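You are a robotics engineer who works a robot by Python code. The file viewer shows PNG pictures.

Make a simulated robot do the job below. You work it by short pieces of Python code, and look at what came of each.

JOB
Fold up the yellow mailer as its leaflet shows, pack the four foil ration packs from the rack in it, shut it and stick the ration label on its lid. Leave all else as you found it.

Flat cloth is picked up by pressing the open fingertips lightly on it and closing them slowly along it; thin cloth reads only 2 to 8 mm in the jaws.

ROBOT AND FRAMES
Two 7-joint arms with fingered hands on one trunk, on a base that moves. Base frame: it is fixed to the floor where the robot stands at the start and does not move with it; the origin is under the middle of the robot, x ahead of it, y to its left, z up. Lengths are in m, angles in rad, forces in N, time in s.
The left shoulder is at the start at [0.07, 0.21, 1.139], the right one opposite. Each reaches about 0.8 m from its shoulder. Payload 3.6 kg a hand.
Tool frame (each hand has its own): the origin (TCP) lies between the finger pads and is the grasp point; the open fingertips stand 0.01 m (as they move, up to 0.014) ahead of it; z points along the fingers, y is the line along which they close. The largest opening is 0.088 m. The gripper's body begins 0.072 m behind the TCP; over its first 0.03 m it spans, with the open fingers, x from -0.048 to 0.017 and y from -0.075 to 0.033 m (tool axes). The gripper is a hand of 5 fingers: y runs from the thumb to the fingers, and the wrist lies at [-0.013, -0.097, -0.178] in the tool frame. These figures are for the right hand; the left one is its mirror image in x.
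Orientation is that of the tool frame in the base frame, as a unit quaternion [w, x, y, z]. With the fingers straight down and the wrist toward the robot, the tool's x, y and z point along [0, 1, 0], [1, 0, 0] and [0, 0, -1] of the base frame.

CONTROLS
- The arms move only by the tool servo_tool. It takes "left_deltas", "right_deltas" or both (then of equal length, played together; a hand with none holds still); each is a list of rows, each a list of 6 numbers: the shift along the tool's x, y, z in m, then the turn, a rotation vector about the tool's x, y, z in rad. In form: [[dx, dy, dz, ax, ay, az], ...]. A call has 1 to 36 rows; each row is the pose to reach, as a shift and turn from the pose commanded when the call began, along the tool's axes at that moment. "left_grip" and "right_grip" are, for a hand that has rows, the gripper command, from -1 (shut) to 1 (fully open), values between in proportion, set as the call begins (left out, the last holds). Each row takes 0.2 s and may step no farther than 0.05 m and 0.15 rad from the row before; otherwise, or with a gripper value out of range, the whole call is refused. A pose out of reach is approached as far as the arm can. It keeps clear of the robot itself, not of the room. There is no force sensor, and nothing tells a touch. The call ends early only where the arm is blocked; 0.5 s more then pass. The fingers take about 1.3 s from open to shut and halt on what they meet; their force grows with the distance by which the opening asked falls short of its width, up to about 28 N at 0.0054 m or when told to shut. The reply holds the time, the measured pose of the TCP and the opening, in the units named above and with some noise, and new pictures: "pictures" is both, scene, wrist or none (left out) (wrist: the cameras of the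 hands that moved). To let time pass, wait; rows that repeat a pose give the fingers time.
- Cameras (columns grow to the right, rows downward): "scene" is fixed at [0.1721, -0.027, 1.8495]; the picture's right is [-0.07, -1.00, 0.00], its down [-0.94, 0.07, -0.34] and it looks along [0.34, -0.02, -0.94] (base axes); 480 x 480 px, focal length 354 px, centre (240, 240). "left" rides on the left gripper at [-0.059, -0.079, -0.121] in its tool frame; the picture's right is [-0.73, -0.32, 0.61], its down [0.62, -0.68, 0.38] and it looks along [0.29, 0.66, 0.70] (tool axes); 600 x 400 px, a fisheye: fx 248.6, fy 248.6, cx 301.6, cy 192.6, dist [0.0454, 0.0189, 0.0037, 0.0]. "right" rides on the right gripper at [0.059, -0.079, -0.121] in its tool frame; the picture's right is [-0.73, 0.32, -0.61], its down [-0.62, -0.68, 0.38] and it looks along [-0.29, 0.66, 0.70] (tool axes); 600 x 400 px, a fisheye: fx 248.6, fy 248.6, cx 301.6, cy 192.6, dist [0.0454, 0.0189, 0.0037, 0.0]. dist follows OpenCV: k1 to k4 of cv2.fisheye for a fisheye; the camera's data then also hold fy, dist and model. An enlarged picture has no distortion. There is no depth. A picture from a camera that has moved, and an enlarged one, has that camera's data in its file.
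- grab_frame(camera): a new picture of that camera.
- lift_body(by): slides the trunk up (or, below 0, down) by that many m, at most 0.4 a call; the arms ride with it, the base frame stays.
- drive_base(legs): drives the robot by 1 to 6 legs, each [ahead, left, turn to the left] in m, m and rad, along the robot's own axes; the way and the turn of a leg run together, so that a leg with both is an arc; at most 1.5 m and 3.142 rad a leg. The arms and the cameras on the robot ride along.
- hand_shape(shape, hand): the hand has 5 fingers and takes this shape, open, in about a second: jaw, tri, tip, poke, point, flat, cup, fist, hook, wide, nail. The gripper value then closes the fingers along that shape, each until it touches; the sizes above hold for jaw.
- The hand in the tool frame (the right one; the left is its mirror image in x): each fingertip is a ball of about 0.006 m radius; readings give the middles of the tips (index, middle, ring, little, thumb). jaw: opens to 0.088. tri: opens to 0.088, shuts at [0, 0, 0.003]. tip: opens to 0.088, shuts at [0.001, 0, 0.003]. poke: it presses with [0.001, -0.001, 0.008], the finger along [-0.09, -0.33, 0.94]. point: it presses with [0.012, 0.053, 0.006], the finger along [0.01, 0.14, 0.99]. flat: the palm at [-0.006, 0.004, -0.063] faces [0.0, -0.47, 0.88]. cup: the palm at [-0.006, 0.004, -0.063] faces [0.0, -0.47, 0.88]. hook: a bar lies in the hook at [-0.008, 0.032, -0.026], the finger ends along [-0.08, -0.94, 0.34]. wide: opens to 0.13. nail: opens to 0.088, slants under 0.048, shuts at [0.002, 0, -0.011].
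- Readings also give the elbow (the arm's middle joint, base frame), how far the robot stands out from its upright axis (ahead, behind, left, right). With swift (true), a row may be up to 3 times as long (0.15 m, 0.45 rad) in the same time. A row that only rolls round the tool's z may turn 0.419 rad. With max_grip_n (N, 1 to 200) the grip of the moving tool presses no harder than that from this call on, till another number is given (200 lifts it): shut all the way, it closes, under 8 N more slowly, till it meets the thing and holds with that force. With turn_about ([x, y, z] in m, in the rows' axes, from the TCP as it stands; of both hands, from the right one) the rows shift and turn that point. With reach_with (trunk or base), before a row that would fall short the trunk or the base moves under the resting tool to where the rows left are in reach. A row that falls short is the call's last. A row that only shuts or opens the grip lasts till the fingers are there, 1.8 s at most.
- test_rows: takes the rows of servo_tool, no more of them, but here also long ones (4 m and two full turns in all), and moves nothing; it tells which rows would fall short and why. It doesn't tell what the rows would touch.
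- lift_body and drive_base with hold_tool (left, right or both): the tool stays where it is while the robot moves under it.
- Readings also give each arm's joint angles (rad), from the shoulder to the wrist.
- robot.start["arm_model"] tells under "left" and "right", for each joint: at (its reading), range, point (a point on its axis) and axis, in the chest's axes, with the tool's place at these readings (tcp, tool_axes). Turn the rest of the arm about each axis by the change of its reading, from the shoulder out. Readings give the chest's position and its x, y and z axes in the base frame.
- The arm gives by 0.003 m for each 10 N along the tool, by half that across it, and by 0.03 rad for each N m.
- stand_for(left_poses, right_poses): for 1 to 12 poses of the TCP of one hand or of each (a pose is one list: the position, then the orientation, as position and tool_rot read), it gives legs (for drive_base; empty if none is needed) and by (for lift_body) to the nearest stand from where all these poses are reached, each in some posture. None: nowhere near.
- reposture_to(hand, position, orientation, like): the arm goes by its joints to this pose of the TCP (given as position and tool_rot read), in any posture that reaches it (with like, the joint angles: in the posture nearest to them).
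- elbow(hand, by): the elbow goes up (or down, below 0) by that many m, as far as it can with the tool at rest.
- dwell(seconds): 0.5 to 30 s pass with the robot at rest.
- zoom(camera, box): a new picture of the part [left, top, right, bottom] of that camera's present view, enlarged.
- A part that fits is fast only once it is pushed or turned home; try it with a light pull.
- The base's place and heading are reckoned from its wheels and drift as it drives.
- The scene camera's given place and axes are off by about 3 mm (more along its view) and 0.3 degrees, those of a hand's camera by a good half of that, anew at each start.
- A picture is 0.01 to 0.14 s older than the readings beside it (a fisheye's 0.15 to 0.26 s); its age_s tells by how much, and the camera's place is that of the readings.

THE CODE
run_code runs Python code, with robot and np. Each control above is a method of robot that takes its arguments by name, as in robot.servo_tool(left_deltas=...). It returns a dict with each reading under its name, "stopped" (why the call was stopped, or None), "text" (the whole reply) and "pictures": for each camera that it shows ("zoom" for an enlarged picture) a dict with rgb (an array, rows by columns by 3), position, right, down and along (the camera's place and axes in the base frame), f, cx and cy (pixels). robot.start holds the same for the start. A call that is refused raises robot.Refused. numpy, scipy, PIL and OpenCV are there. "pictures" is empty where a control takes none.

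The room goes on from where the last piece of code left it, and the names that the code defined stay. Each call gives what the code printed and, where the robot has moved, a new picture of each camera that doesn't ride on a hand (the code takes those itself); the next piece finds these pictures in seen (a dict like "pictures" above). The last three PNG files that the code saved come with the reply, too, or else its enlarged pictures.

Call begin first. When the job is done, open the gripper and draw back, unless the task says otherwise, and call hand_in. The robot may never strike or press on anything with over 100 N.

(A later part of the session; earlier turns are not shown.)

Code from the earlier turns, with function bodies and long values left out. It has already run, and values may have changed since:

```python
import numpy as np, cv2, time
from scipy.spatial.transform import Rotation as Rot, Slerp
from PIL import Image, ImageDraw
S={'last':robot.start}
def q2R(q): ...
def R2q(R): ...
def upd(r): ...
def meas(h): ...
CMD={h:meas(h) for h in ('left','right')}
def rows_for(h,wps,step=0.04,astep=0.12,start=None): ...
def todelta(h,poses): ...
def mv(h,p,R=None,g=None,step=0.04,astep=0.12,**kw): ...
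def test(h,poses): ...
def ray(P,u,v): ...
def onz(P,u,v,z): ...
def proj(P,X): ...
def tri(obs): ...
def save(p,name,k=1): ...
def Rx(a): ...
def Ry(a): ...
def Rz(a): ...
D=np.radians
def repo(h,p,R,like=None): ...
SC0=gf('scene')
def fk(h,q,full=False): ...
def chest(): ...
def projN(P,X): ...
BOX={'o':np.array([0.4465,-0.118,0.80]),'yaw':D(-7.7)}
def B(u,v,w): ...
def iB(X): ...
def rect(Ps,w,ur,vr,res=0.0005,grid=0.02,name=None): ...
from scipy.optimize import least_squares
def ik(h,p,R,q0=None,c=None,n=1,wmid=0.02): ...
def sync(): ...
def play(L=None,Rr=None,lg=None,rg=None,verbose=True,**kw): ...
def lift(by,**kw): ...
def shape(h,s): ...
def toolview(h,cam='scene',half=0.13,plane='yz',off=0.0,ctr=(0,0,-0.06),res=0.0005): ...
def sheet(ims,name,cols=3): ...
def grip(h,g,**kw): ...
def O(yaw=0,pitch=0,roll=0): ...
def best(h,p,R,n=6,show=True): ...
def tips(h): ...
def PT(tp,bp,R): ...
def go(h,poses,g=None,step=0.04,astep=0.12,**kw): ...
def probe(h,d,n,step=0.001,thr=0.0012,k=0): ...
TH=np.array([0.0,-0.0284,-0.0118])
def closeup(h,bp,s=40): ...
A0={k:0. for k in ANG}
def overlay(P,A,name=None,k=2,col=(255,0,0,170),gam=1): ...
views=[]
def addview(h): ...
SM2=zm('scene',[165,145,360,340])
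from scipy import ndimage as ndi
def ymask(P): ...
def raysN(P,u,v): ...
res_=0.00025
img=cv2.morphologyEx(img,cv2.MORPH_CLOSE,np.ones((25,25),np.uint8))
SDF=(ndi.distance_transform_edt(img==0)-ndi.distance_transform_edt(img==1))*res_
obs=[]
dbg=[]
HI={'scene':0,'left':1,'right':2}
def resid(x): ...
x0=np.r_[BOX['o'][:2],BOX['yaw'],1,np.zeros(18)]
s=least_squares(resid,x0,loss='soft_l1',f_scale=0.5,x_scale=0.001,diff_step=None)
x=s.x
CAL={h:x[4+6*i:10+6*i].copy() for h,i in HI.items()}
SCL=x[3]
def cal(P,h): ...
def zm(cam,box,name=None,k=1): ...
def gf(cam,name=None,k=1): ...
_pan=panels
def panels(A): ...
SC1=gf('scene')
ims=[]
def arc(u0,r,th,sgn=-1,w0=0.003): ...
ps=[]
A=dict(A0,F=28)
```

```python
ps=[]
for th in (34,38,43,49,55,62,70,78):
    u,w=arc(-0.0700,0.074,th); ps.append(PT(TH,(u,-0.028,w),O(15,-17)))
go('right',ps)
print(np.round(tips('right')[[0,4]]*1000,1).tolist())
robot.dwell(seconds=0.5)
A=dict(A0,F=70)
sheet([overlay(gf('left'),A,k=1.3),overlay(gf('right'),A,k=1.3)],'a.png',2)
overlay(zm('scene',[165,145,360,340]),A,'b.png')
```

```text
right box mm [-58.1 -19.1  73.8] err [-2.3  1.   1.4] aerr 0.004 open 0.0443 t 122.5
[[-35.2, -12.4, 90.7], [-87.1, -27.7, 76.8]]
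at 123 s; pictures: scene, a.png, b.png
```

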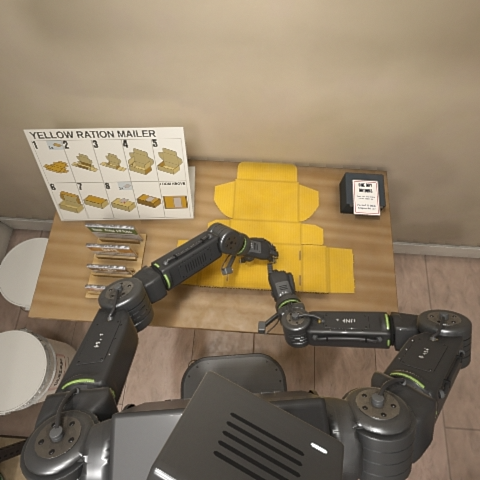

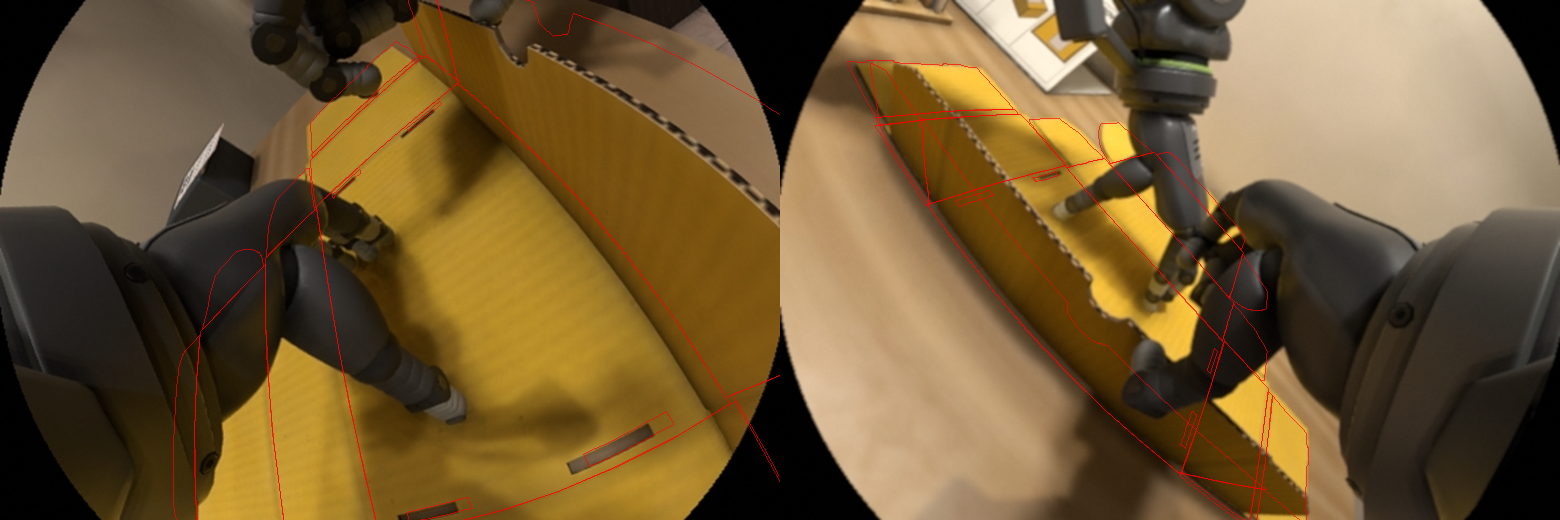

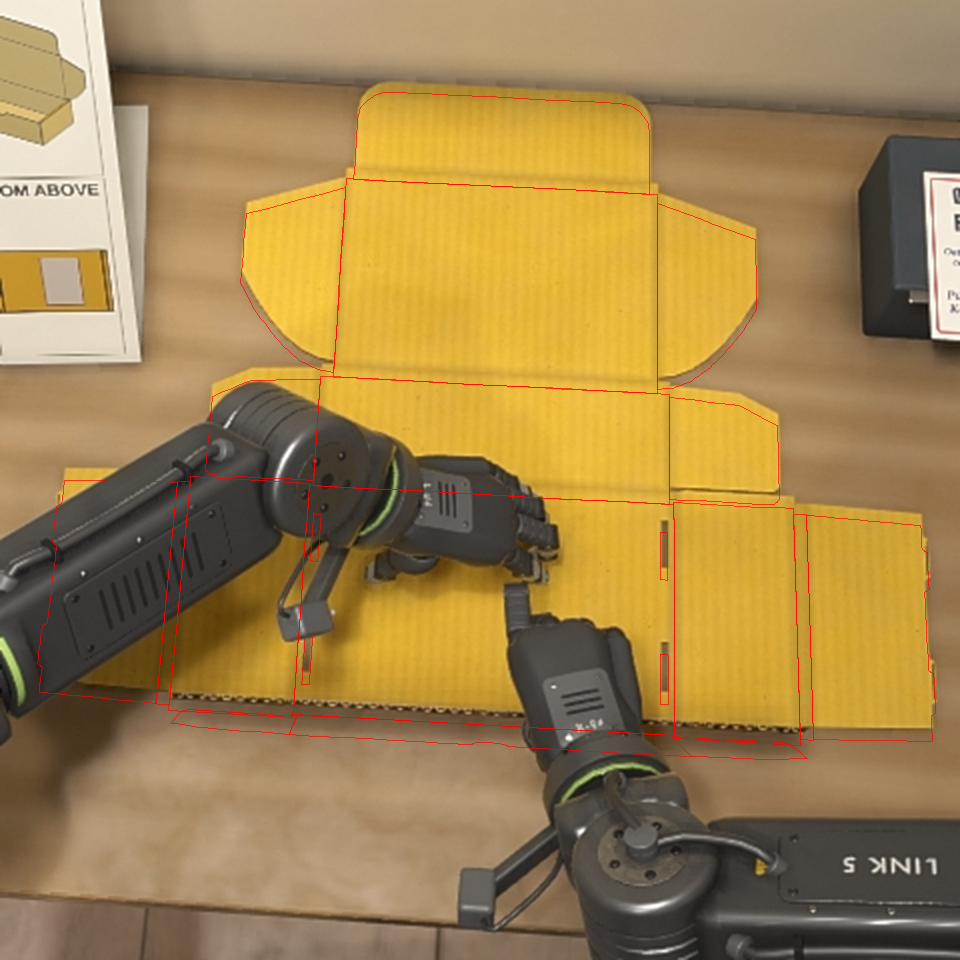

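```python
BOX['o']=B(0.008,0,0)
go('right',[PT(TH,(-0.125,-0.028,0.085),O(15,-17)),PT(TH,(-0.16,-0.1,0.16),O(30,-10))],step=0.015)
robot.dwell(seconds=1)
def look(A,name='a.png',hands=('left','right'),box=None,k=2):
    c=proj(SC1,B(0.05,0,0.05)); s=100
    S['Z']=zm('scene',box or [c[0]-s,c[1]-s,c[0]+s,c[1]+s]); overlay(S['Z'],A,name,k=k)
    if hands:
        for h in hands: S[h]=gf(h)
        sheet([overlay(S[h],A,k=1.4,gam=0.8) for h in hands],'h.png',2)
A=dict(A0,F=55); look(A)
```

```text
!!! STOPPED None ['right hand out of reach, approached as far as the arm can: row 9 (row 9: joint 4 at its end (1 is at the shoulder); short by 0.009 m and 0.017 rad)']
right box mm [-126.7  -71.8  136.1] err [0. 0. 0.] aerr 0.000 open 0.0442 t 125.3
at 126 s; pictures: scene, a.png, h.png
```

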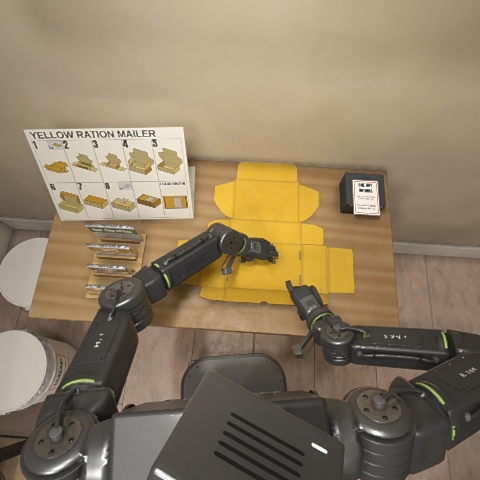

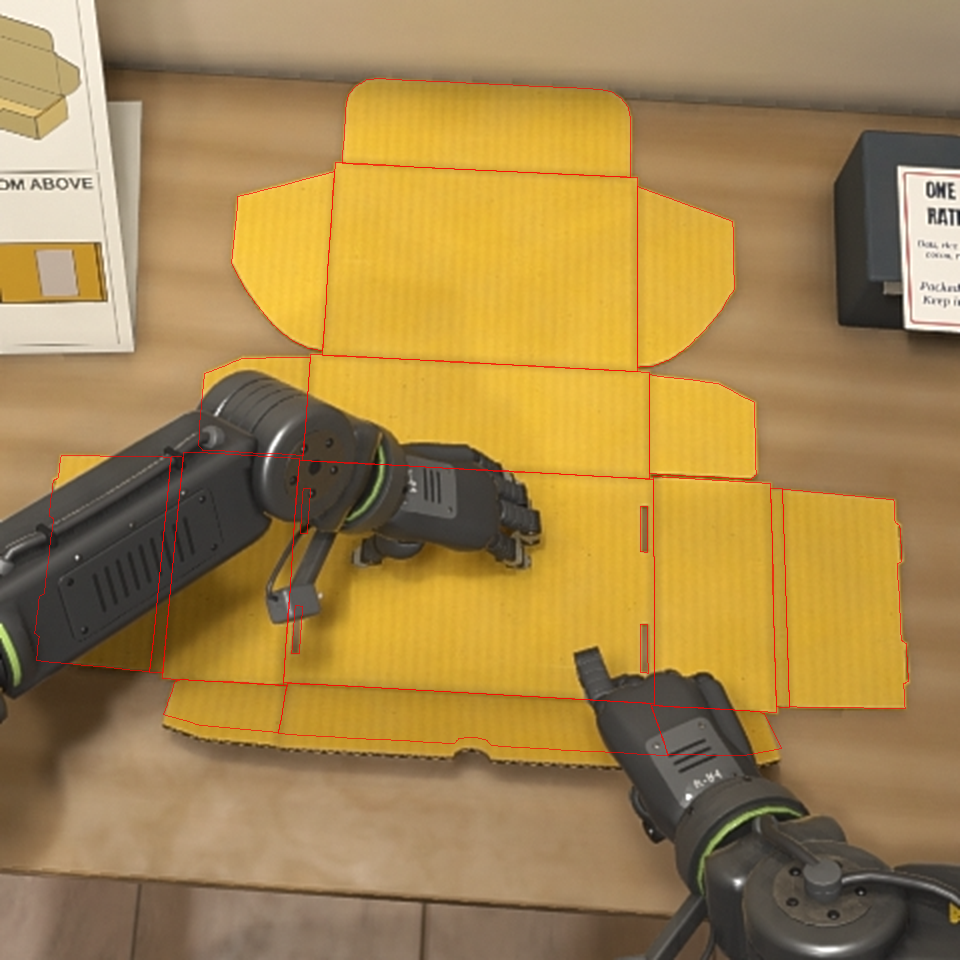

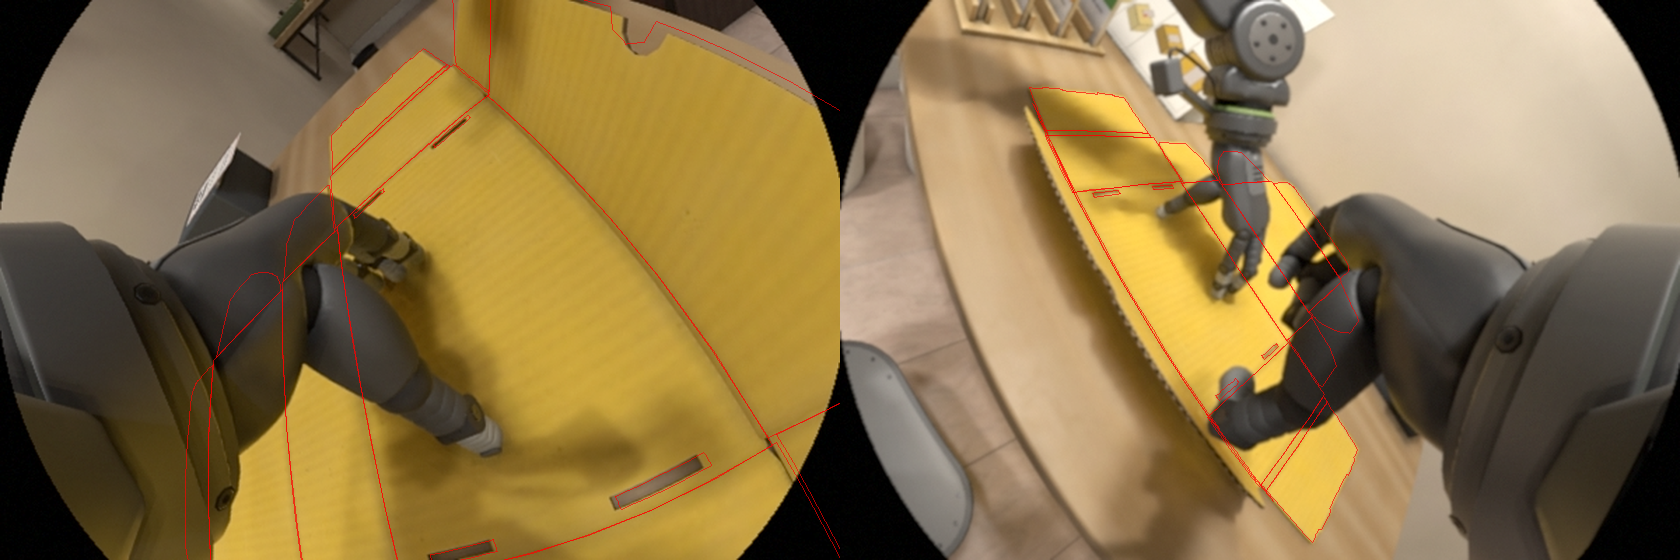

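```python
def hold(h,u,v,R,w=0.007,up=0.03):
    p=iB(CMD[h][0]); ps=[]
    if p[2]<up: ps.append((B(p[0],p[1],up),CMD[h][1]))
    ps+= [(B(u,v,max(up,0.03)),R),(B(u,v,0.018),R)]
    go(h,ps,verbose=False); return mv(h,B(u,v,w),R,step=0.006)
hold('left',0.035,0.04,O(-85))
go('right',[(B(-0.14,-0.13,0.10),O(35,-10))])
shape('right','point')
IX=np.array(S['last']['right_fingertips'][0])
def wallpt(th,r,off=0.009,u0=-0.0733,sgn=-1,w0=0.003):
    # ball centre outside a wall folded to th, at r from the hinge
    c,s=np.cos(D(th)),np.sin(D(th)); return u0+sgn*(r*c+off*s), w0+r*s-off*c
R=O(35,-15)
u,w=wallpt(35,0.068)
go('right',[PT(IX,(u-0.015,-0.055,0.08),R),PT(IX,(u-0.015,-0.055,w),R)])
ps=[]
for th in range(40,126,8):
    u,w=wallpt(th+5,0.064); ps.append(PT(IX,(u,-0.055,w),R))
go('right',ps); print(np.round(tips('right')[0]*1000,1))
robot.dwell(seconds=0.5)
look(dict(A0,F=125),'b.png',hands=('left',)); Image.open('h.png').save('c.png')
ps=[]
for th in (115,105,95,85,70):
    u,w=wallpt(th,0.066); ps.append(PT(IX,(u,-0.055,w),R))
ps.append(PT(IX,(-0.125,-0.16,0.09),O(45,-15)))
go('right',ps); robot.dwell(seconds=1)
look(dict(A0,F=85),hands=None)
```

```text
left box mm [34.1 40.4 11.4] err [-0.9  0.4  4.4] aerr 0.010 open 0.0868 t 128.3
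right box mm [-139.5 -129.7   99.3] err [ 0.5  0.3 -0.7] aerr 0.004 open 0.0442 t 129.4
right point [[0.0121, 0.0551, -0.0012], [-0.0083, -0.0063, -0.0462], [-0.0211, -0.0077, -0.0476], [-0.0312, -0.008, -0.0511], [0.015, 0.0279, -0.0239]] 0.0 None
right box mm [-183.9  -93.7   19.8] err [1.6 1.6 0.6] aerr 0.006 open 0.0806 t 133.2
right box mm [-79.2 -94.3  47.1] err [1.2 1.  1.9] aerr 0.007 open 0.0806 t 135.9
[-45.  -55.   60.4]
right box mm [-152.8 -203.9   75.9] err [1.  2.1 1.3] aerr 0.007 open 0.0 t 138.8
at 140 s; pictures: scene, h.png, c.png, a.png
```

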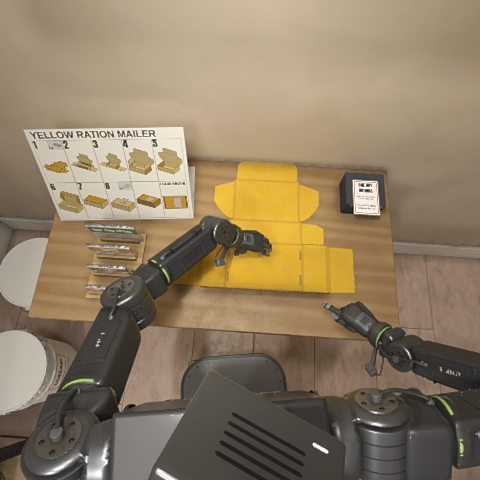

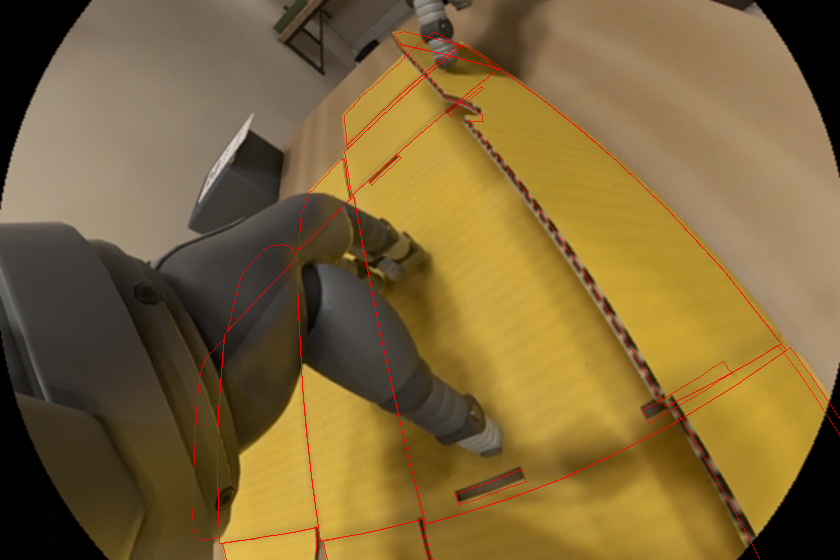

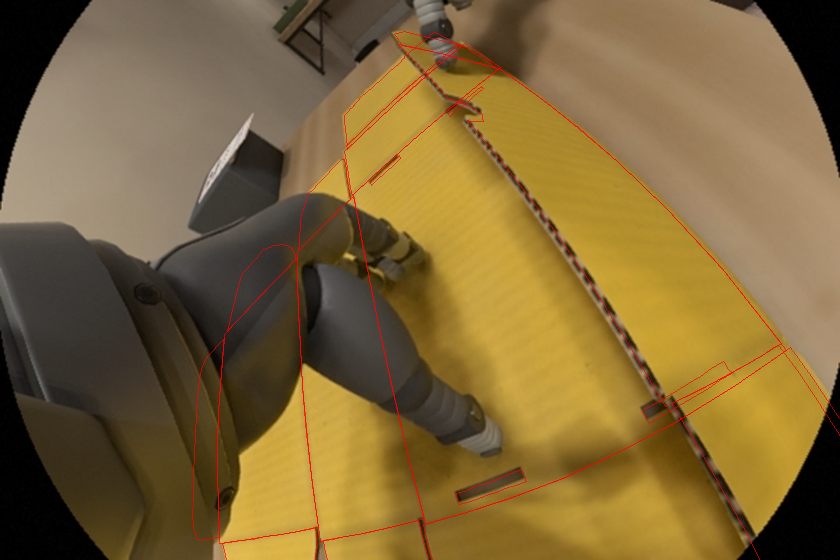

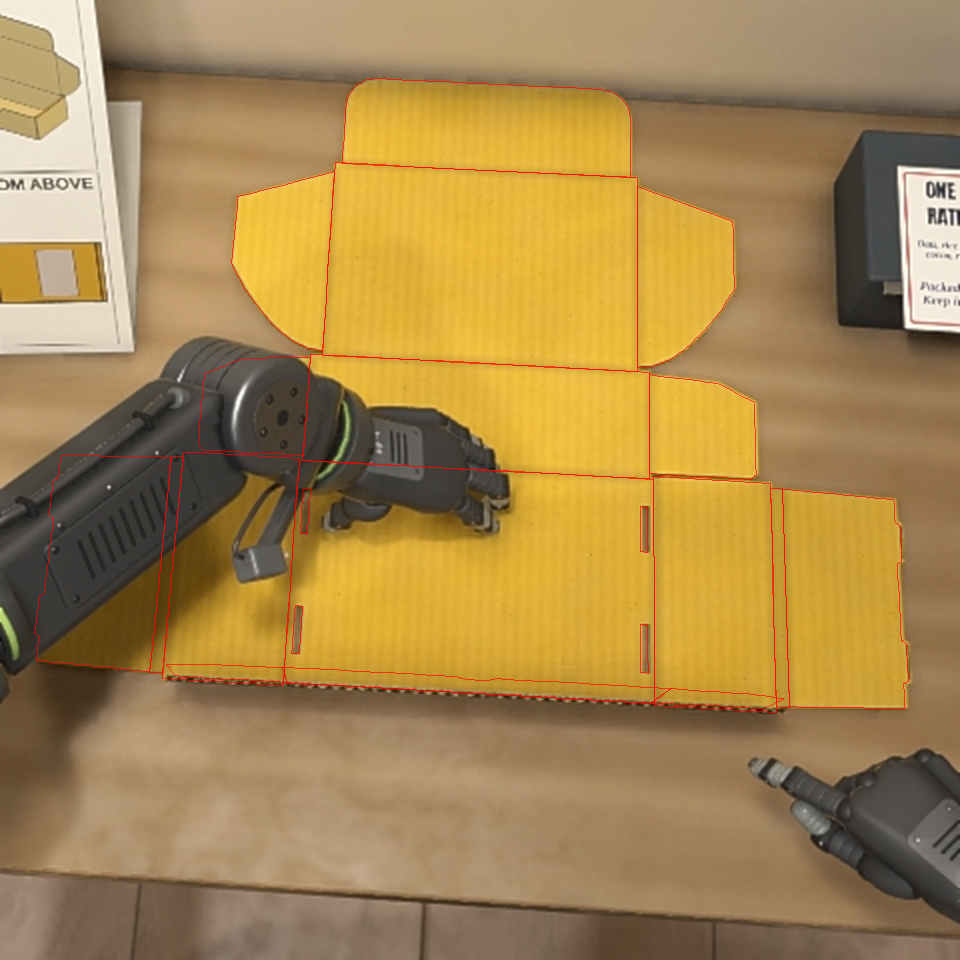

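```python
R=O(35,-12)
ps=[]
for th in (70,85,100,112,124,134,142):
    u,w=wallpt(th,0.064); ps.append(PT(IX,(u,-0.055,w),R))
go('right',ps); print(np.round(tips('right')[0]*1000,1))
robot.dwell(seconds=1)
overlay(gf('left'),dict(A0,F=142),'b.png',k=1.4)
ps=[]
for th in (130,115,100,85,70):
    u,w=wallpt(th,0.066); ps.append(PT(IX,(u,-0.055,w),R))
ps.append(PT(IX,(-0.125,-0.16,0.09),O(45,-15)))
go('right',ps); robot.dwell(seconds=1)
look(dict(A0,F=90),hands=None)
```

```text
right box mm [-66.2 -93.3  38.3] err [-0.8  2.3  1.4] aerr 0.014 open 0.0806 t 142.1
[-34.  -54.5  48.2]
right box mm [-151.6 -203.8   74. ] err [ 2.2  2.1 -0.6] aerr 0.006 open 0.0806 t 145.5
at 146 s; pictures: scene, b.png, a.png
```

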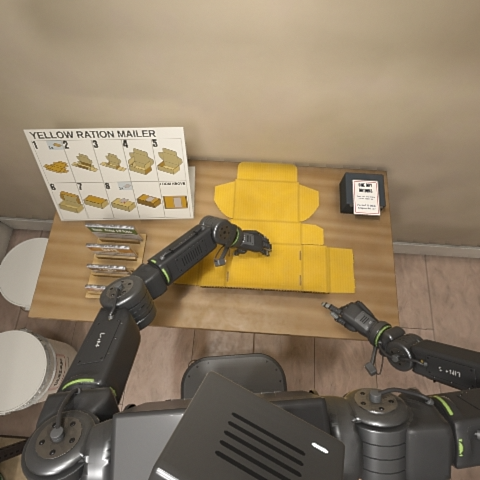

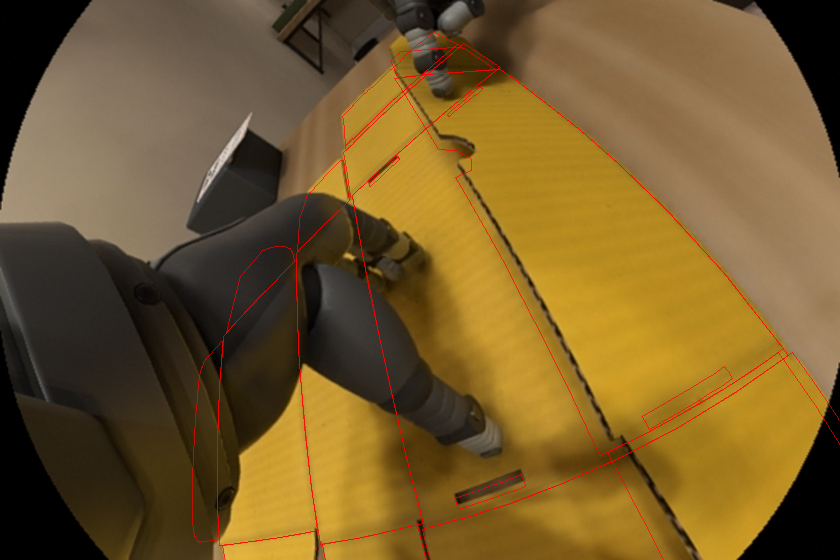

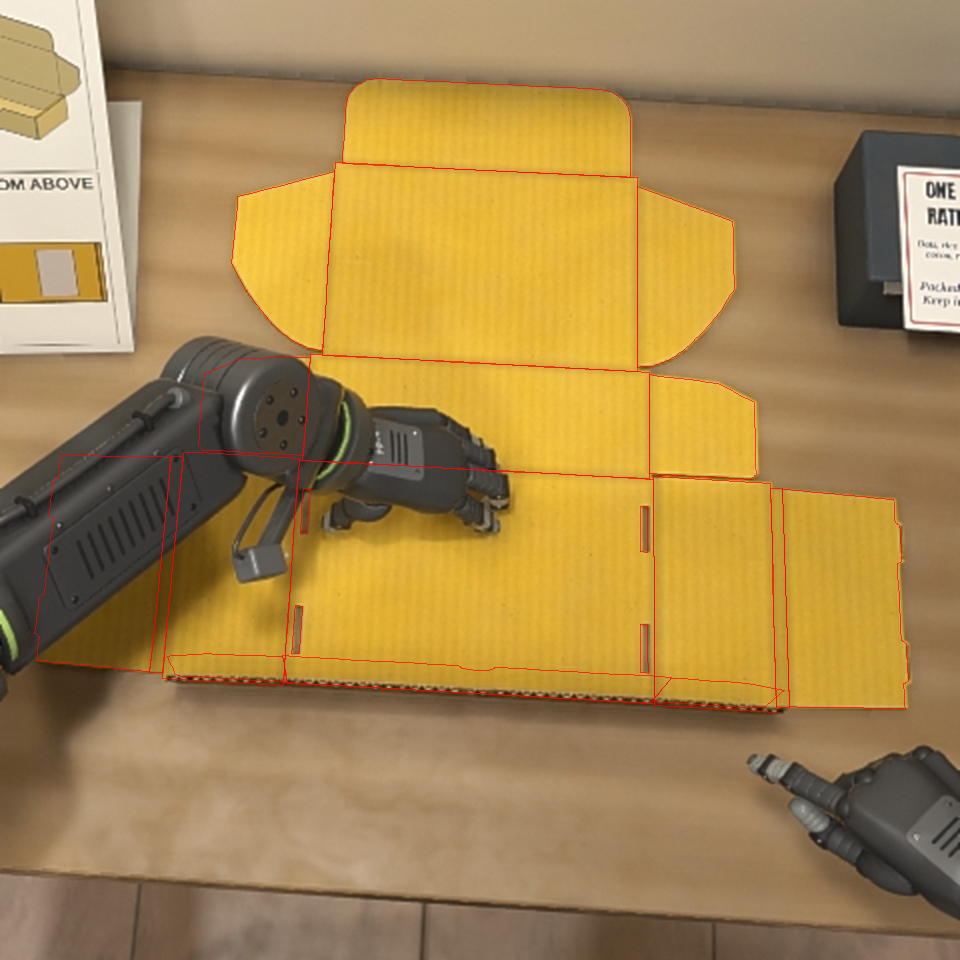

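```python
A=dict(A0,F=80)
mv('left',B(0.035,0.04,0.11))
mv('right',B(-0.05,-0.30,0.10),O(80,-15))
ps=[(B(-0.088,0.022,0.12),O(-10,-10))]
test('left',rows_for('left',ps+[(B(-0.084,0.022,0.055),O(0,-10)),(B(-0.134,0.022,0.135),O(0,-10))]))
for u,w,y in ((0.15,0.02,90),(0.1,0.12,100),(0.03,0.06,110),(-0.02,0.06,120)):
    p,R=PT(IX,(u,-0.12,w),O(y,-20)); best('right',p,R,n=3)
```

```text
left box mm [ 34.6  40.3 110.1] err [-0.4  0.3  0.1] aerr 0.005 open 0.0876 t 147.6
!!! STOPPED None ['right hand out of reach, approached as far as the arm can: row 3 (row 3: joint 1, 7 at its end (1 is at the shoulder); short by 0.02 m and 0.087 rad)']
right box mm [-118.7 -231.1   75.9] err [0. 0. 0.] aerr 0.000 open 0.0806 t 150.5
every row is in reach
left fingertips at the last pose, as now bent (base frame): [[0.373, -0.097, 0.942], [0.376, -0.083, 0.941], [0.377, -0.069, 0.944], [0.374, -0.056, 0.959], [0.276, -0.079, 0.925]]
[]
[]
[]
[]
at 150 s; pictures: scene
```

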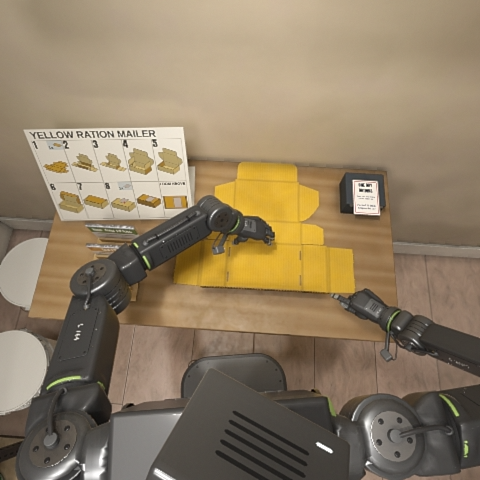

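```python
print(S['last']['right_joint angles'],S['last']['right_elbow'],S['last']['left_joint angles'],S['last']['chest position'])
for u,w,y in ((0.15,0.02,90),(0.1,0.12,100),(0.03,0.06,110),(-0.02,0.06,120)):
    p,R=PT(IX,(u,-0.12,w),O(y,-20)); print(p); best('right',p,R,n=10)
```

```text
[1.468, 1.573, -2.578, 1.95, -2.197, -0.328, 3.026] [0.0812, -0.5166, 1.2768] [1.021, 0.178, -1.401, 1.19, 1.491, -0.925, -0.789] [0.0025, -0.0014, 1.3021]
[ 0.5944 -0.3152  0.8   ]
[]
[ 0.5538 -0.3071  0.9   ]
[]
[ 0.493  -0.2949  0.84  ]
[]
[ 0.4513 -0.2838  0.84  ]
[]
at 150 s; pictures: none, as the robot has not moved
```

```python
def goodlike(h,p,R,n=8):
    b=best(h,p,R,n=n,show=False)
    b2=[x for x in b if abs(x[2][4])<2.2 and abs(x[2][6])<2.4 and abs(x[2][2])<2.2] or b
    return b2[0][2] if b2 else None
def rep(h,p,R):
    q=goodlike(h,p,R); print('like',q); return repo(h,p,R,like=q)
mv('right',CMD['right'][0]+[0,0,0.07])
rep('right',B(-0.08,-0.28,0.2),O(55,-10))
lift(-0.08,hold_tool='both')
print(S['last']['right_joint angles'],S['last']['left_joint angles'])
for u,w,y in ((0.11,0.02,65),(0.11,0.02,80),(0.03,0.12,90),(-0.01,0.06,100),(-0.06,0.06,110)):
    p,R=PT(IX,(u,-0.12,w),O(y,-20)); print(p); best('right',p,R,n=4)
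```

```text
!!! STOPPED None ['right hand out of reach, approached as far as the arm can: row 1 (row 1: joint 3, 7 at its end (1 is at the shoulder); short by 0.034 m and 0.0 rad)']
right box mm [-119.6 -229.4   79. ] err [0. 0. 0.] aerr 0.000 open 0.0806 t 152.1
like [ 0.2775  1.8774 -1.0675  1.9973 -0.0813  0.4296  1.1982]
right [ 0.3401 -0.3918  0.9993] err [-0.0003  0.0003 -0.0007] None [0.255, 1.894, -1.054, 2.012, -0.038, 0.424, 1.162] [0.0673, -0.509, 1.3742]
[0.0039, -0.0017, 1.2212] None
[0.3, 2.105, -0.976, 2.105, -0.01, 0.522, 1.29] [1.14, 0.236, -1.363, 1.363, 1.503, -1.033, -0.63]
[ 0.532  -0.3075  0.8   ]
[(0.67, [0.73, 0.97, -1.21, 1.13, -0.59, 0.74, 1.42], [0.21, -0.45, 1.08]), (0.67, [0.73, 0.97, -1.21, 1.13, -0.59, 0.74, 1.42], [0.21, -0.45, 1.08]), (0.15, [1.33, 0.91, -2.3, 1.13, -2.71, -0.71, -2.29], [0.27, -0.44, 1.15])]
[ 0.5455 -0.3103  0.8   ]
[(0.29, [0.97, 0.78, -1.5, 0.7, -0.42, 1.12, 1.17], [0.27, -0.41, 1.09]), (0.29, [0.97, 0.78, -1.5, 0.7, -0.42, 1.12, 1.17], [0.27, -0.41, 1.09]), (0.06, [1.26, 0.7, -2.35, 0.7, -2.8, -1.11, -2.23], [0.3, -0.39, 1.13])]
[ 0.4754 -0.2999  0.9   ]
[(0.35, [1.1, 1.17, -1.53, 1.37, -0.56, 1.07, 1.37], [0.2, -0.48, 1.16]), (0.35, [1.1, 1.17, -1.53, 1.37, -0.56, 1.07, 1.37], [0.2, -0.48, 1.16])]
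[ 0.4447 -0.2931  0.84  ]
[(0.26, [1.05, 1.07, -1.64, 1.25, -0.51, 1.15, 1.14], [0.22, -0.47, 1.13]), (0.26, [1.05, 1.07, -1.64, 1.25, -0.51, 1.15, 1.14], [0.22, -0.47, 1.13])]
[ 0.4037 -0.2834  0.84  ]
[(0.22, [1.1, 1.11, -1.73, 1.36, -0.56, 1.19, 1.07], [0.21, -0.47, 1.14]), (0.22, [1.1, 1.11, -1.73, 1.36, -0.56, 1.19, 1.07], [0.21, -0.47, 1.14])]
at 157 s; pictures: scene
```

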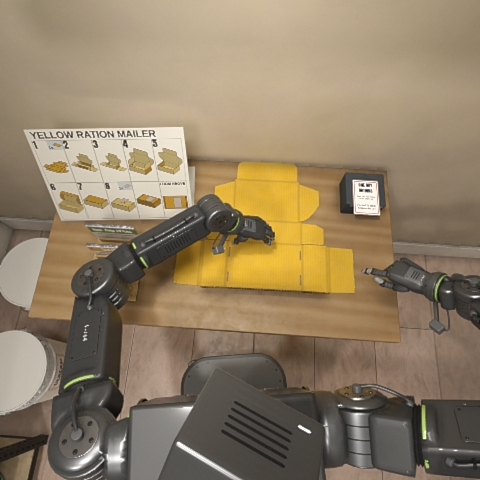

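```python
for roll in (0,25,-25,45,-45):
    R=O(0,-10,roll); print(roll,'wrist off',np.round(Rz(BOX['yaw']).T@R@[0.013,-0.097,-0.178],3))
    test('left',rows_for('left',[(B(-0.088,0.022,0.13),R),(B(-0.084,0.022,0.055),R),(B(-0.174,0.022,0.135),R),(B(-0.174,0.022,0.055),R)],step=0.05,astep=0.15))
```

```text
0 wrist off [-0.126  0.013  0.158]
left hand would fall short: row 14, 15, 16, 17 (row 14: the arm would meet the robot's body; short by 0.013 m and 0.0 rad; another posture of the arm reaches the last pose; with reach_with the robot looks for a place from which the rows are in reach)
left fingertips at the last pose, as now bent (base frame): [[0.335, -0.091, 0.862], [0.337, -0.078, 0.861], [0.339, -0.064, 0.864], [0.336, -0.05, 0.879], [0.237, -0.074, 0.845]]
25 wrist off [-0.124 -0.063  0.147]
left hand would fall short: row 11, 12, 13, 14, 15, 16, 17, 18 (row 11: joint 2, 6 at its end (1 is at the shoulder); short by 0.013 m and 0.175 rad; no clear posture reaches the last pose from here; it does with the base -0.071 m ahead and -0.071 to the left and the trunk moved by 0.15; it does with the tool turned by [-0.017, -0.244, -0.105] rad about the base axes; with reach_with the robot looks for a place from which the rows are in reach)
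left fingertips at the last pose, as now bent (base frame): [[0.335, -0.09, 0.86], [0.337, -0.077, 0.865], [0.337, -0.066, 0.873], [0.332, -0.06, 0.893], [0.237, -0.074, 0.845]]
-25 wrist off [-0.123  0.087  0.137]
left hand would fall short: row 16 (row 16: the arm would meet the robot's body; short by 0.005 m and 0.0 rad; another posture of the arm reaches the last pose; with reach_with the robot looks for a place from which the rows are in reach)
left fingertips at the last pose, as now bent (base frame): [[0.334, -0.092, 0.864], [0.338, -0.08, 0.857], [0.34, -0.066, 0.854], [0.339, -0.047, 0.863], [0.237, -0.075, 0.845]]
45 wrist off [-0.119 -0.117  0.116]
left hand would fall short: row 10, 11, 12, 13, 14, 15, 16, 17, 18, 19 (row 10: joint 2, 6 at its end (1 is at the shoulder); short by 0.011 m and 0.157 rad; no clear posture reaches the last pose from here; it does with the base 0.0 m ahead and -0.2 to the left; it does with the tool turned by [0.017, -0.384, -0.367] rad about the base axes; with reach_with the robot looks for a place from which the rows are in reach)
left fingertips at the last pose, as now bent (base frame): [[0.335, -0.089, 0.859], [0.336, -0.078, 0.868], [0.335, -0.07, 0.88], [0.329, -0.071, 0.9], [0.237, -0.073, 0.845]]
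-45 wrist off [-0.116  0.135  0.098]
every row is in reach
left fingertips at the last pose, as now bent (base frame): [[0.334, -0.091, 0.866], [0.338, -0.083, 0.856], [0.341, -0.071, 0.848], [0.341, -0.05, 0.85], [0.237, -0.075, 0.845]]
at 157 s; pictures: scene
```

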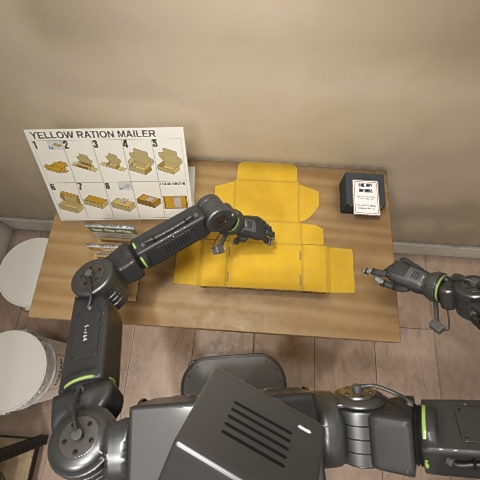

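```python
RL=O(0,-10,-35)
go('left',[(B(-0.03,0.03,0.14),O(-50,-5,-15)),(B(-0.092,0.022,0.125),RL)],g=0.2)
go('left',[(B(-0.084,0.022,0.057),RL)],step=0.02)
grip('left',-1,max_grip_n=20); print(np.round(tips('left')*1000,1))
go('left',[(B(-0.12,0.022,0.085),RL),(B(-0.17,0.022,0.127),RL)],step=0.012)
go('right',[(B(-0.0,-0.33,0.07),O(65,-20))])
robot.dwell(seconds=0.5)
zm('scene',[165,145,360,340],'a.png',2); gf('right','b.png',2)
```

```text
left box mm [-90.2  22.7 126.3] err [1.8 0.7 1.3] aerr 0.006 open 0.0547 t 160.0
left box mm [-81.5  23.3  57.3] err [2.5 1.3 0.3] aerr 0.005 open 0.0547 t 161.3
left box mm [-81.8  23.1  57.4] err [2.2 1.1 0.4] aerr 0.004 open 0.0 t 163.8
[[-79.1  15.9  57.6]
 [-77.8  29.5  51.1]
 [-77.4  41.6  43.7]
 [-78.1  59.5  44.7]
 [-87.8  21.5  54.7]]
left box mm [-169.3   23.6  127.3] err [0.7 1.6 0.3] aerr 0.006 open 0.0 t 166.5
right box mm [   1.5 -328.9   67.7] err [ 1.5  1.1 -2.3] aerr 0.009 open 0.0806 t 168.1
at 169 s; pictures: scene, a.png, b.png
```

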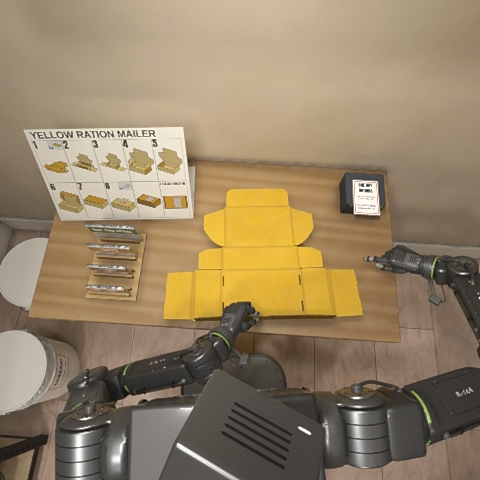

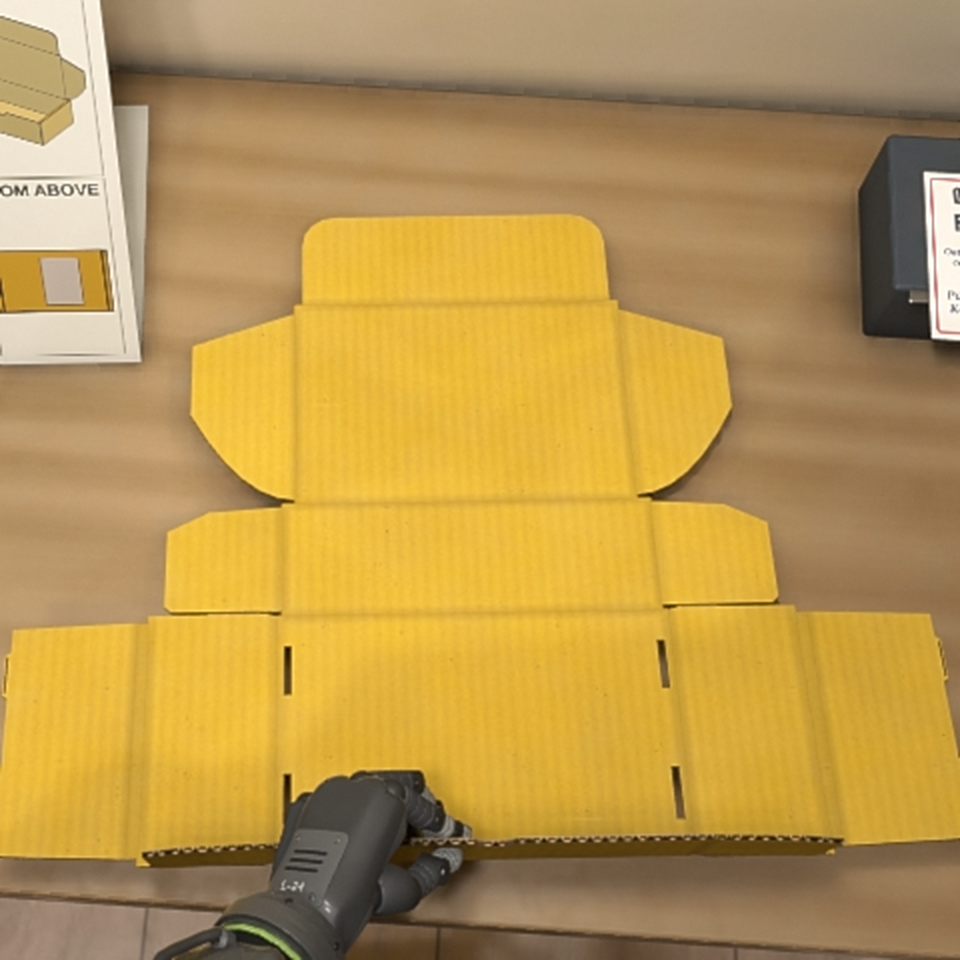

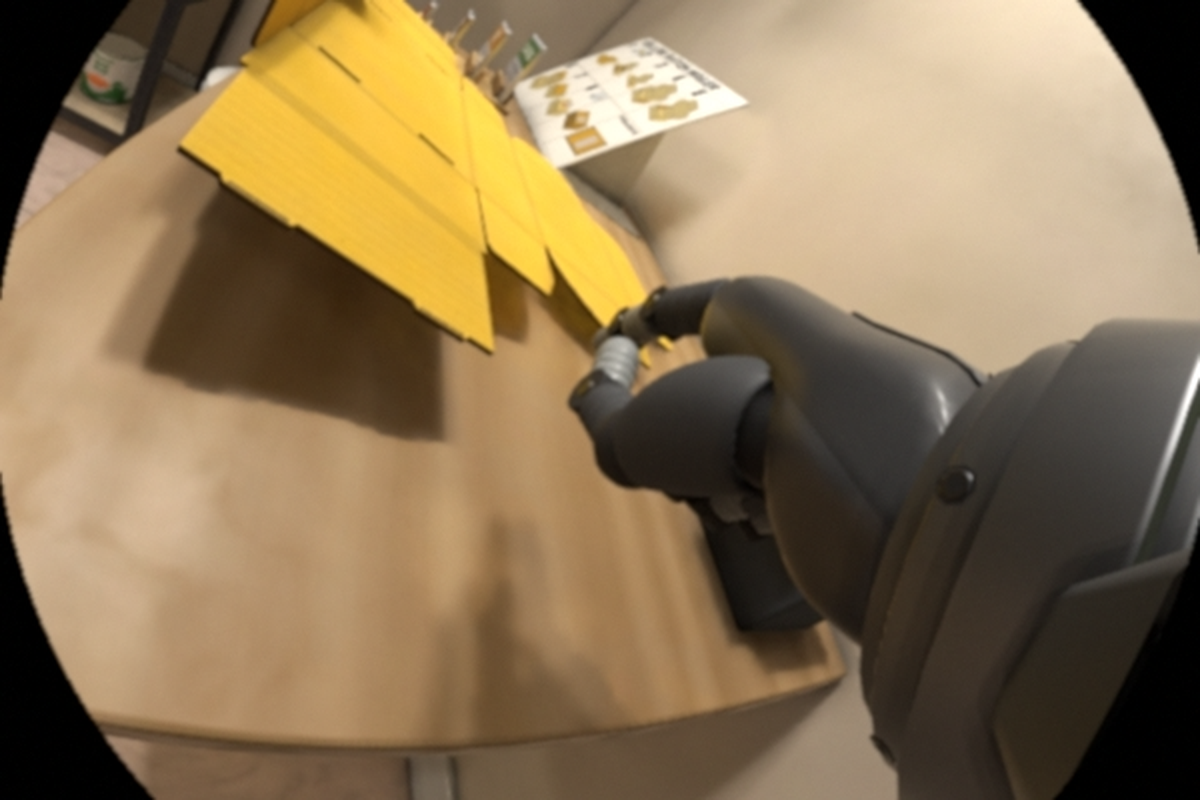

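```python
Z=zm('scene',[165,145,360,340]); P=gf('right')
def T2(*obs):
    X,e=tri(obs); print(np.round(iB(X)*1000,1),np.round(np.array(e)*1000,1)); return X
T2((Z,931/2,615/2),(P,494/2,352/2))
T2((Z,767/2,521/2),(P,552/2,290/2))
T2((Z,778/2,598/2),(P,488/2,247/2))
for uv,w in (((723,338),0.014),((733,407),0.021),((650,495),0.031),((617,301),0.011)):
    print(np.round(iB(onz(Z,uv[0]/2,uv[1]/2,0.8+w))*1000,1))
```

```text
[  -9.9 -258.6   46.6] [0.1 0.1]
[  45.2 -164.8   39.9] [0.2 0.2]
[  -5.2 -168.9   44.6] [1.3 1.3]
[ 176.7 -145.    14. ]
[ 126.3 -149.3   21. ]
[ 61.2 -95.5  31. ]
[200.5 -77.   11. ]
at 169 s; pictures: 254_zoom.png
```

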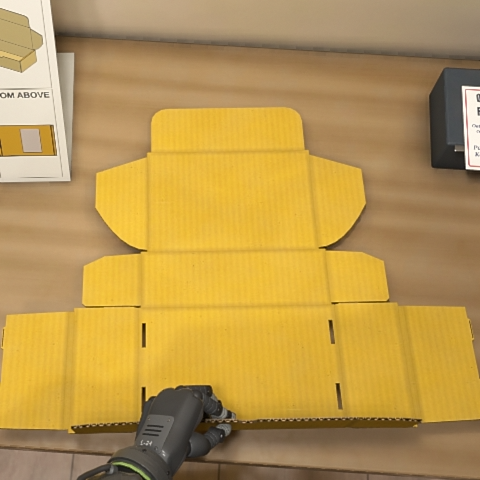

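```python
RR=O(72,-20)
go('right',[PT(IX,(0.11,-0.23,0.05),RR),PT(IX,(0.125,-0.185,0.02),RR)])
go('right',[PT(IX,(0.128,-0.175,0.0095),RR),PT(IX,(0.140,-0.118,0.0095),RR)],step=0.012)
print(np.round(tips('right')*1000,1))
robot.dwell(seconds=0.5); gf('right','b.png',1.5)
go('left',[(B(-0.172,0.022,0.058),RL)],step=0.012)
grip('left',0.0)
robot.dwell(seconds=0.5)
zm('scene',[165,145,360,340],'a.png',2); gf('right','c.png',1.5)
```

```text
right box mm [ 122.7 -237.6   -1.1] err [ 2.1 -0.  -1.1] aerr 0.007 open 0.0806 t 170.8
right box mm [ 135.4 -169.3  -12.4] err [-0.2  1.3 -1.9] aerr 0.007 open 0.0806 t 172.7
[[ 139.8 -119.5    5.1]
 [ 136.8 -193.1   31.9]
 [ 148.  -200.    33. ]
 [ 157.1 -203.2   37.4]
 [ 127.5 -148.9   17.5]]
left box mm [-169.9   22.    58.8] err [ 2.1 -0.   0.8] aerr 0.007 open 0.0 t 175.2
left box mm [-170.    21.8   58.7] err [ 2.  -0.2  0.7] aerr 0.006 open 0.0434 t 176.9
at 177 s; pictures: scene, b.png, a.png, c.png
```

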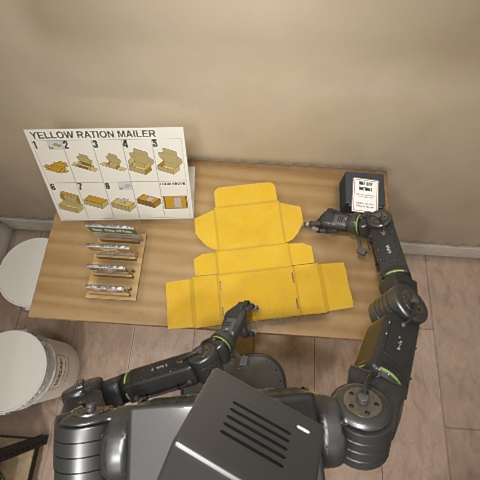

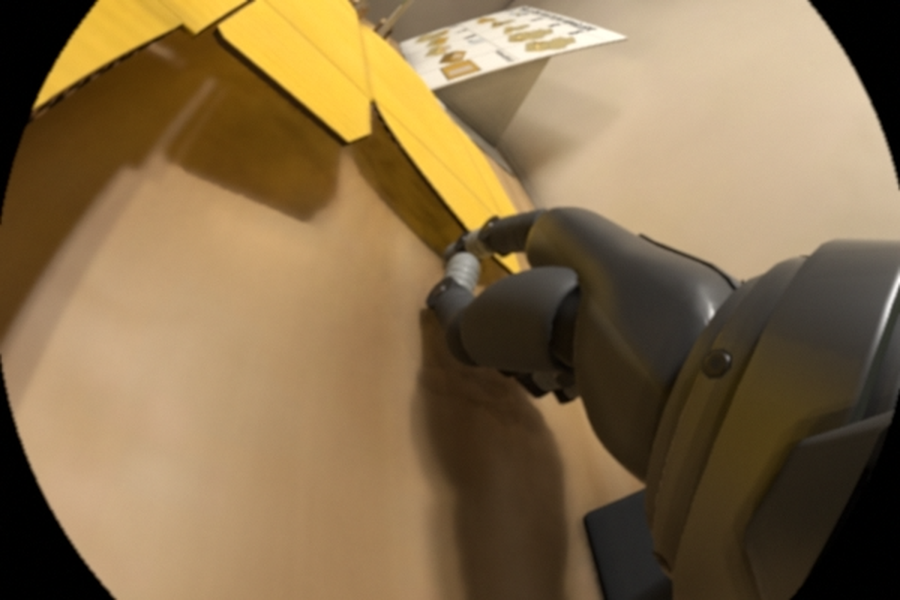

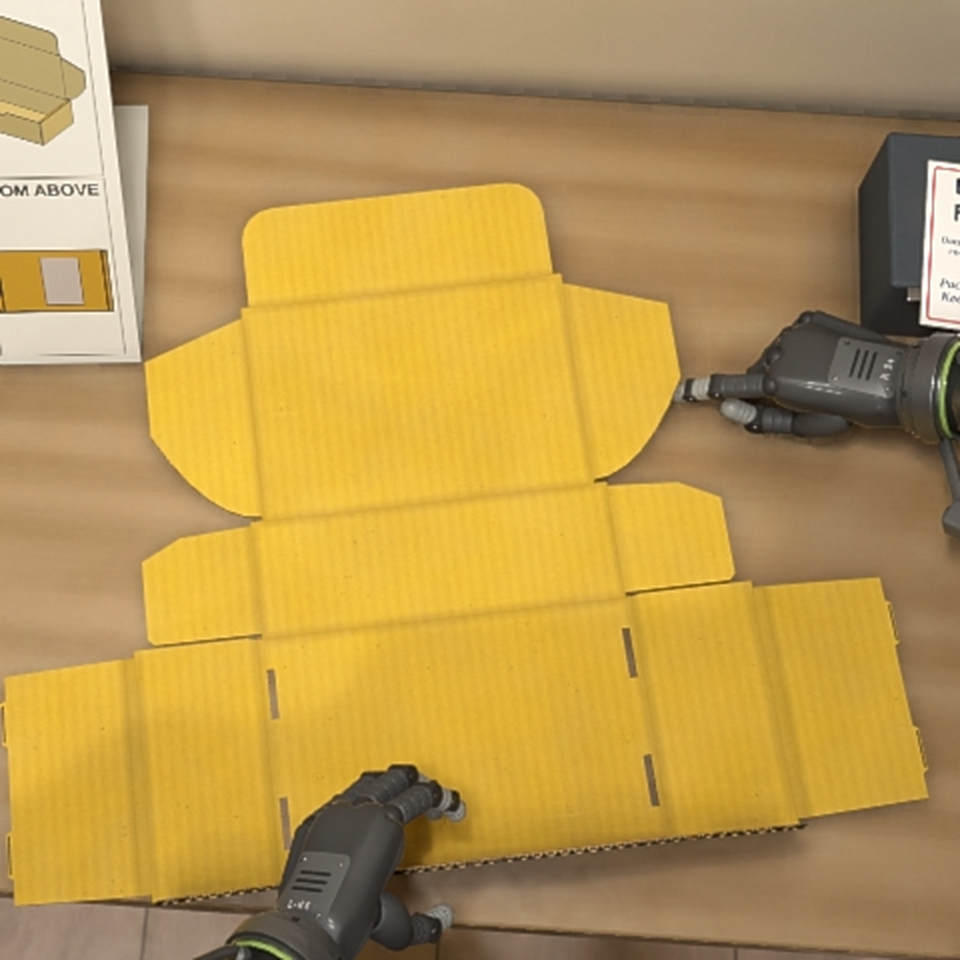

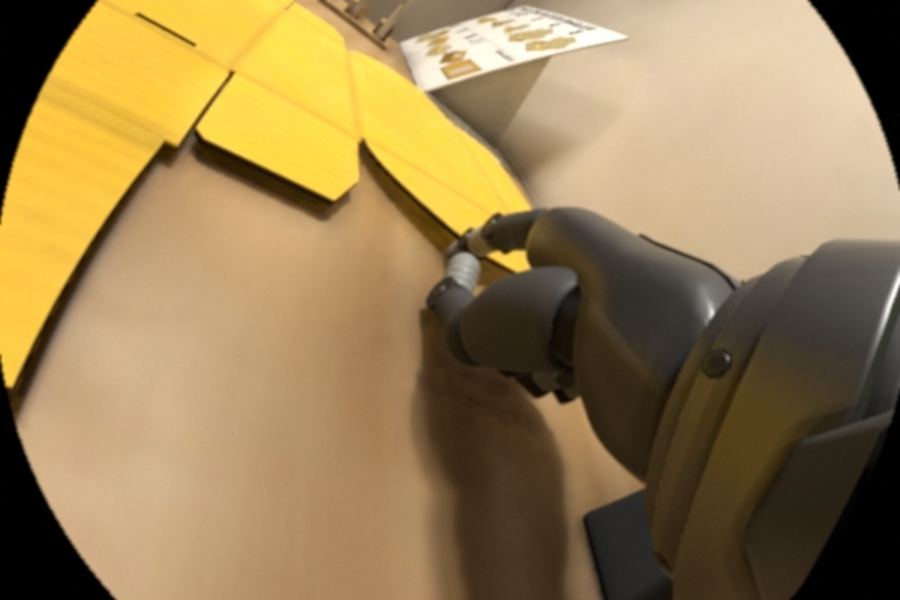

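```python
def fitpose(P,pts,k=2,w=0.003):
    # pts: list of ((u,v) box mm, (col,row))
    X=np.array([onz(P,c[0]/k,c[1]/k,0.8+(m[2]/1000 if len(m)>2 else w))[:2] for m,c in pts]); M=np.array([m[:2] for m,c in pts])/1000
    a=X-X.mean(0); b=M-M.mean(0); yaw=np.arctan2((b[:,0]*a[:,1]-b[:,1]*a[:,0]).sum(),(a*b).sum())
    o=X.mean(0)-Rz(yaw)[:2,:2]@M.mean(0)
    print('o',o,'yaw',np.degrees(yaw),'res',np.round((X-o-M@Rz(yaw)[:2,:2].T)*1000,1).tolist())
    BOX['o']=np.r_[o,0.8]; BOX['yaw']=yaw
TAB={'o':BOX['o'].copy(),'yaw':BOX['yaw']}
Z=zm('scene',[165,145,360,340])
fitpose(Z,[((39.1,108.5),(272,694)),((-39.1,108.5),(284,823)),((39.1,-108.5),(629,653)),((-39.1,-108.5),(652,780))],w=0.005)
print(np.round(tips('right')*1000,1)); print(np.round(tips('left')*1000,1))
go('left',[(CMD['left'][0]+[0,0,0.07],RL)],g=0.0)
go('left',[(B(-0.02,0.03,0.13),O(-50,-5,-15)),(B(0.012,0.03,0.10),O(-90))],g=1)
hold('left',0.012,0.03,O(-90))
look(dict(A0,F=80,Bk=4))
```

```text
o [ 0.3687 -0.0992] yaw 2.510235582657971 res [[-0.3, 0.8], [0.3, 1.3], [-0.2, -0.7], [0.2, -1.4]]
[[ 203.3 -168.9    8. ]
 [ 187.4 -242.9   31.8]
 [ 197.2 -251.6   32.9]
 [ 205.6 -256.4   37.3]
 [ 185.9 -197.7   17.4]]
[[ -52.2   11.7   64.2]
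 [ -48.5   22.5   55.1]
 [ -45.6   35.1   51. ]
 [ -41.3   51.8   52.5]
 [-106.3   25.5   51.6]]
left box mm [-79.   22.7 128.3] err [1.1 0.8 0.3] aerr 0.006 open 0.0438 t 178.5
left box mm [ 13.9  29.4 100.3] err [ 1.9 -0.6  0.3] aerr 0.006 open 0.0822 t 181.8
left box mm [14.  31.3 10.3] err [2.  1.3 3.3] aerr 0.021 open 0.0818 t 184.0
at 185 s; pictures: scene, a.png, h.png
```

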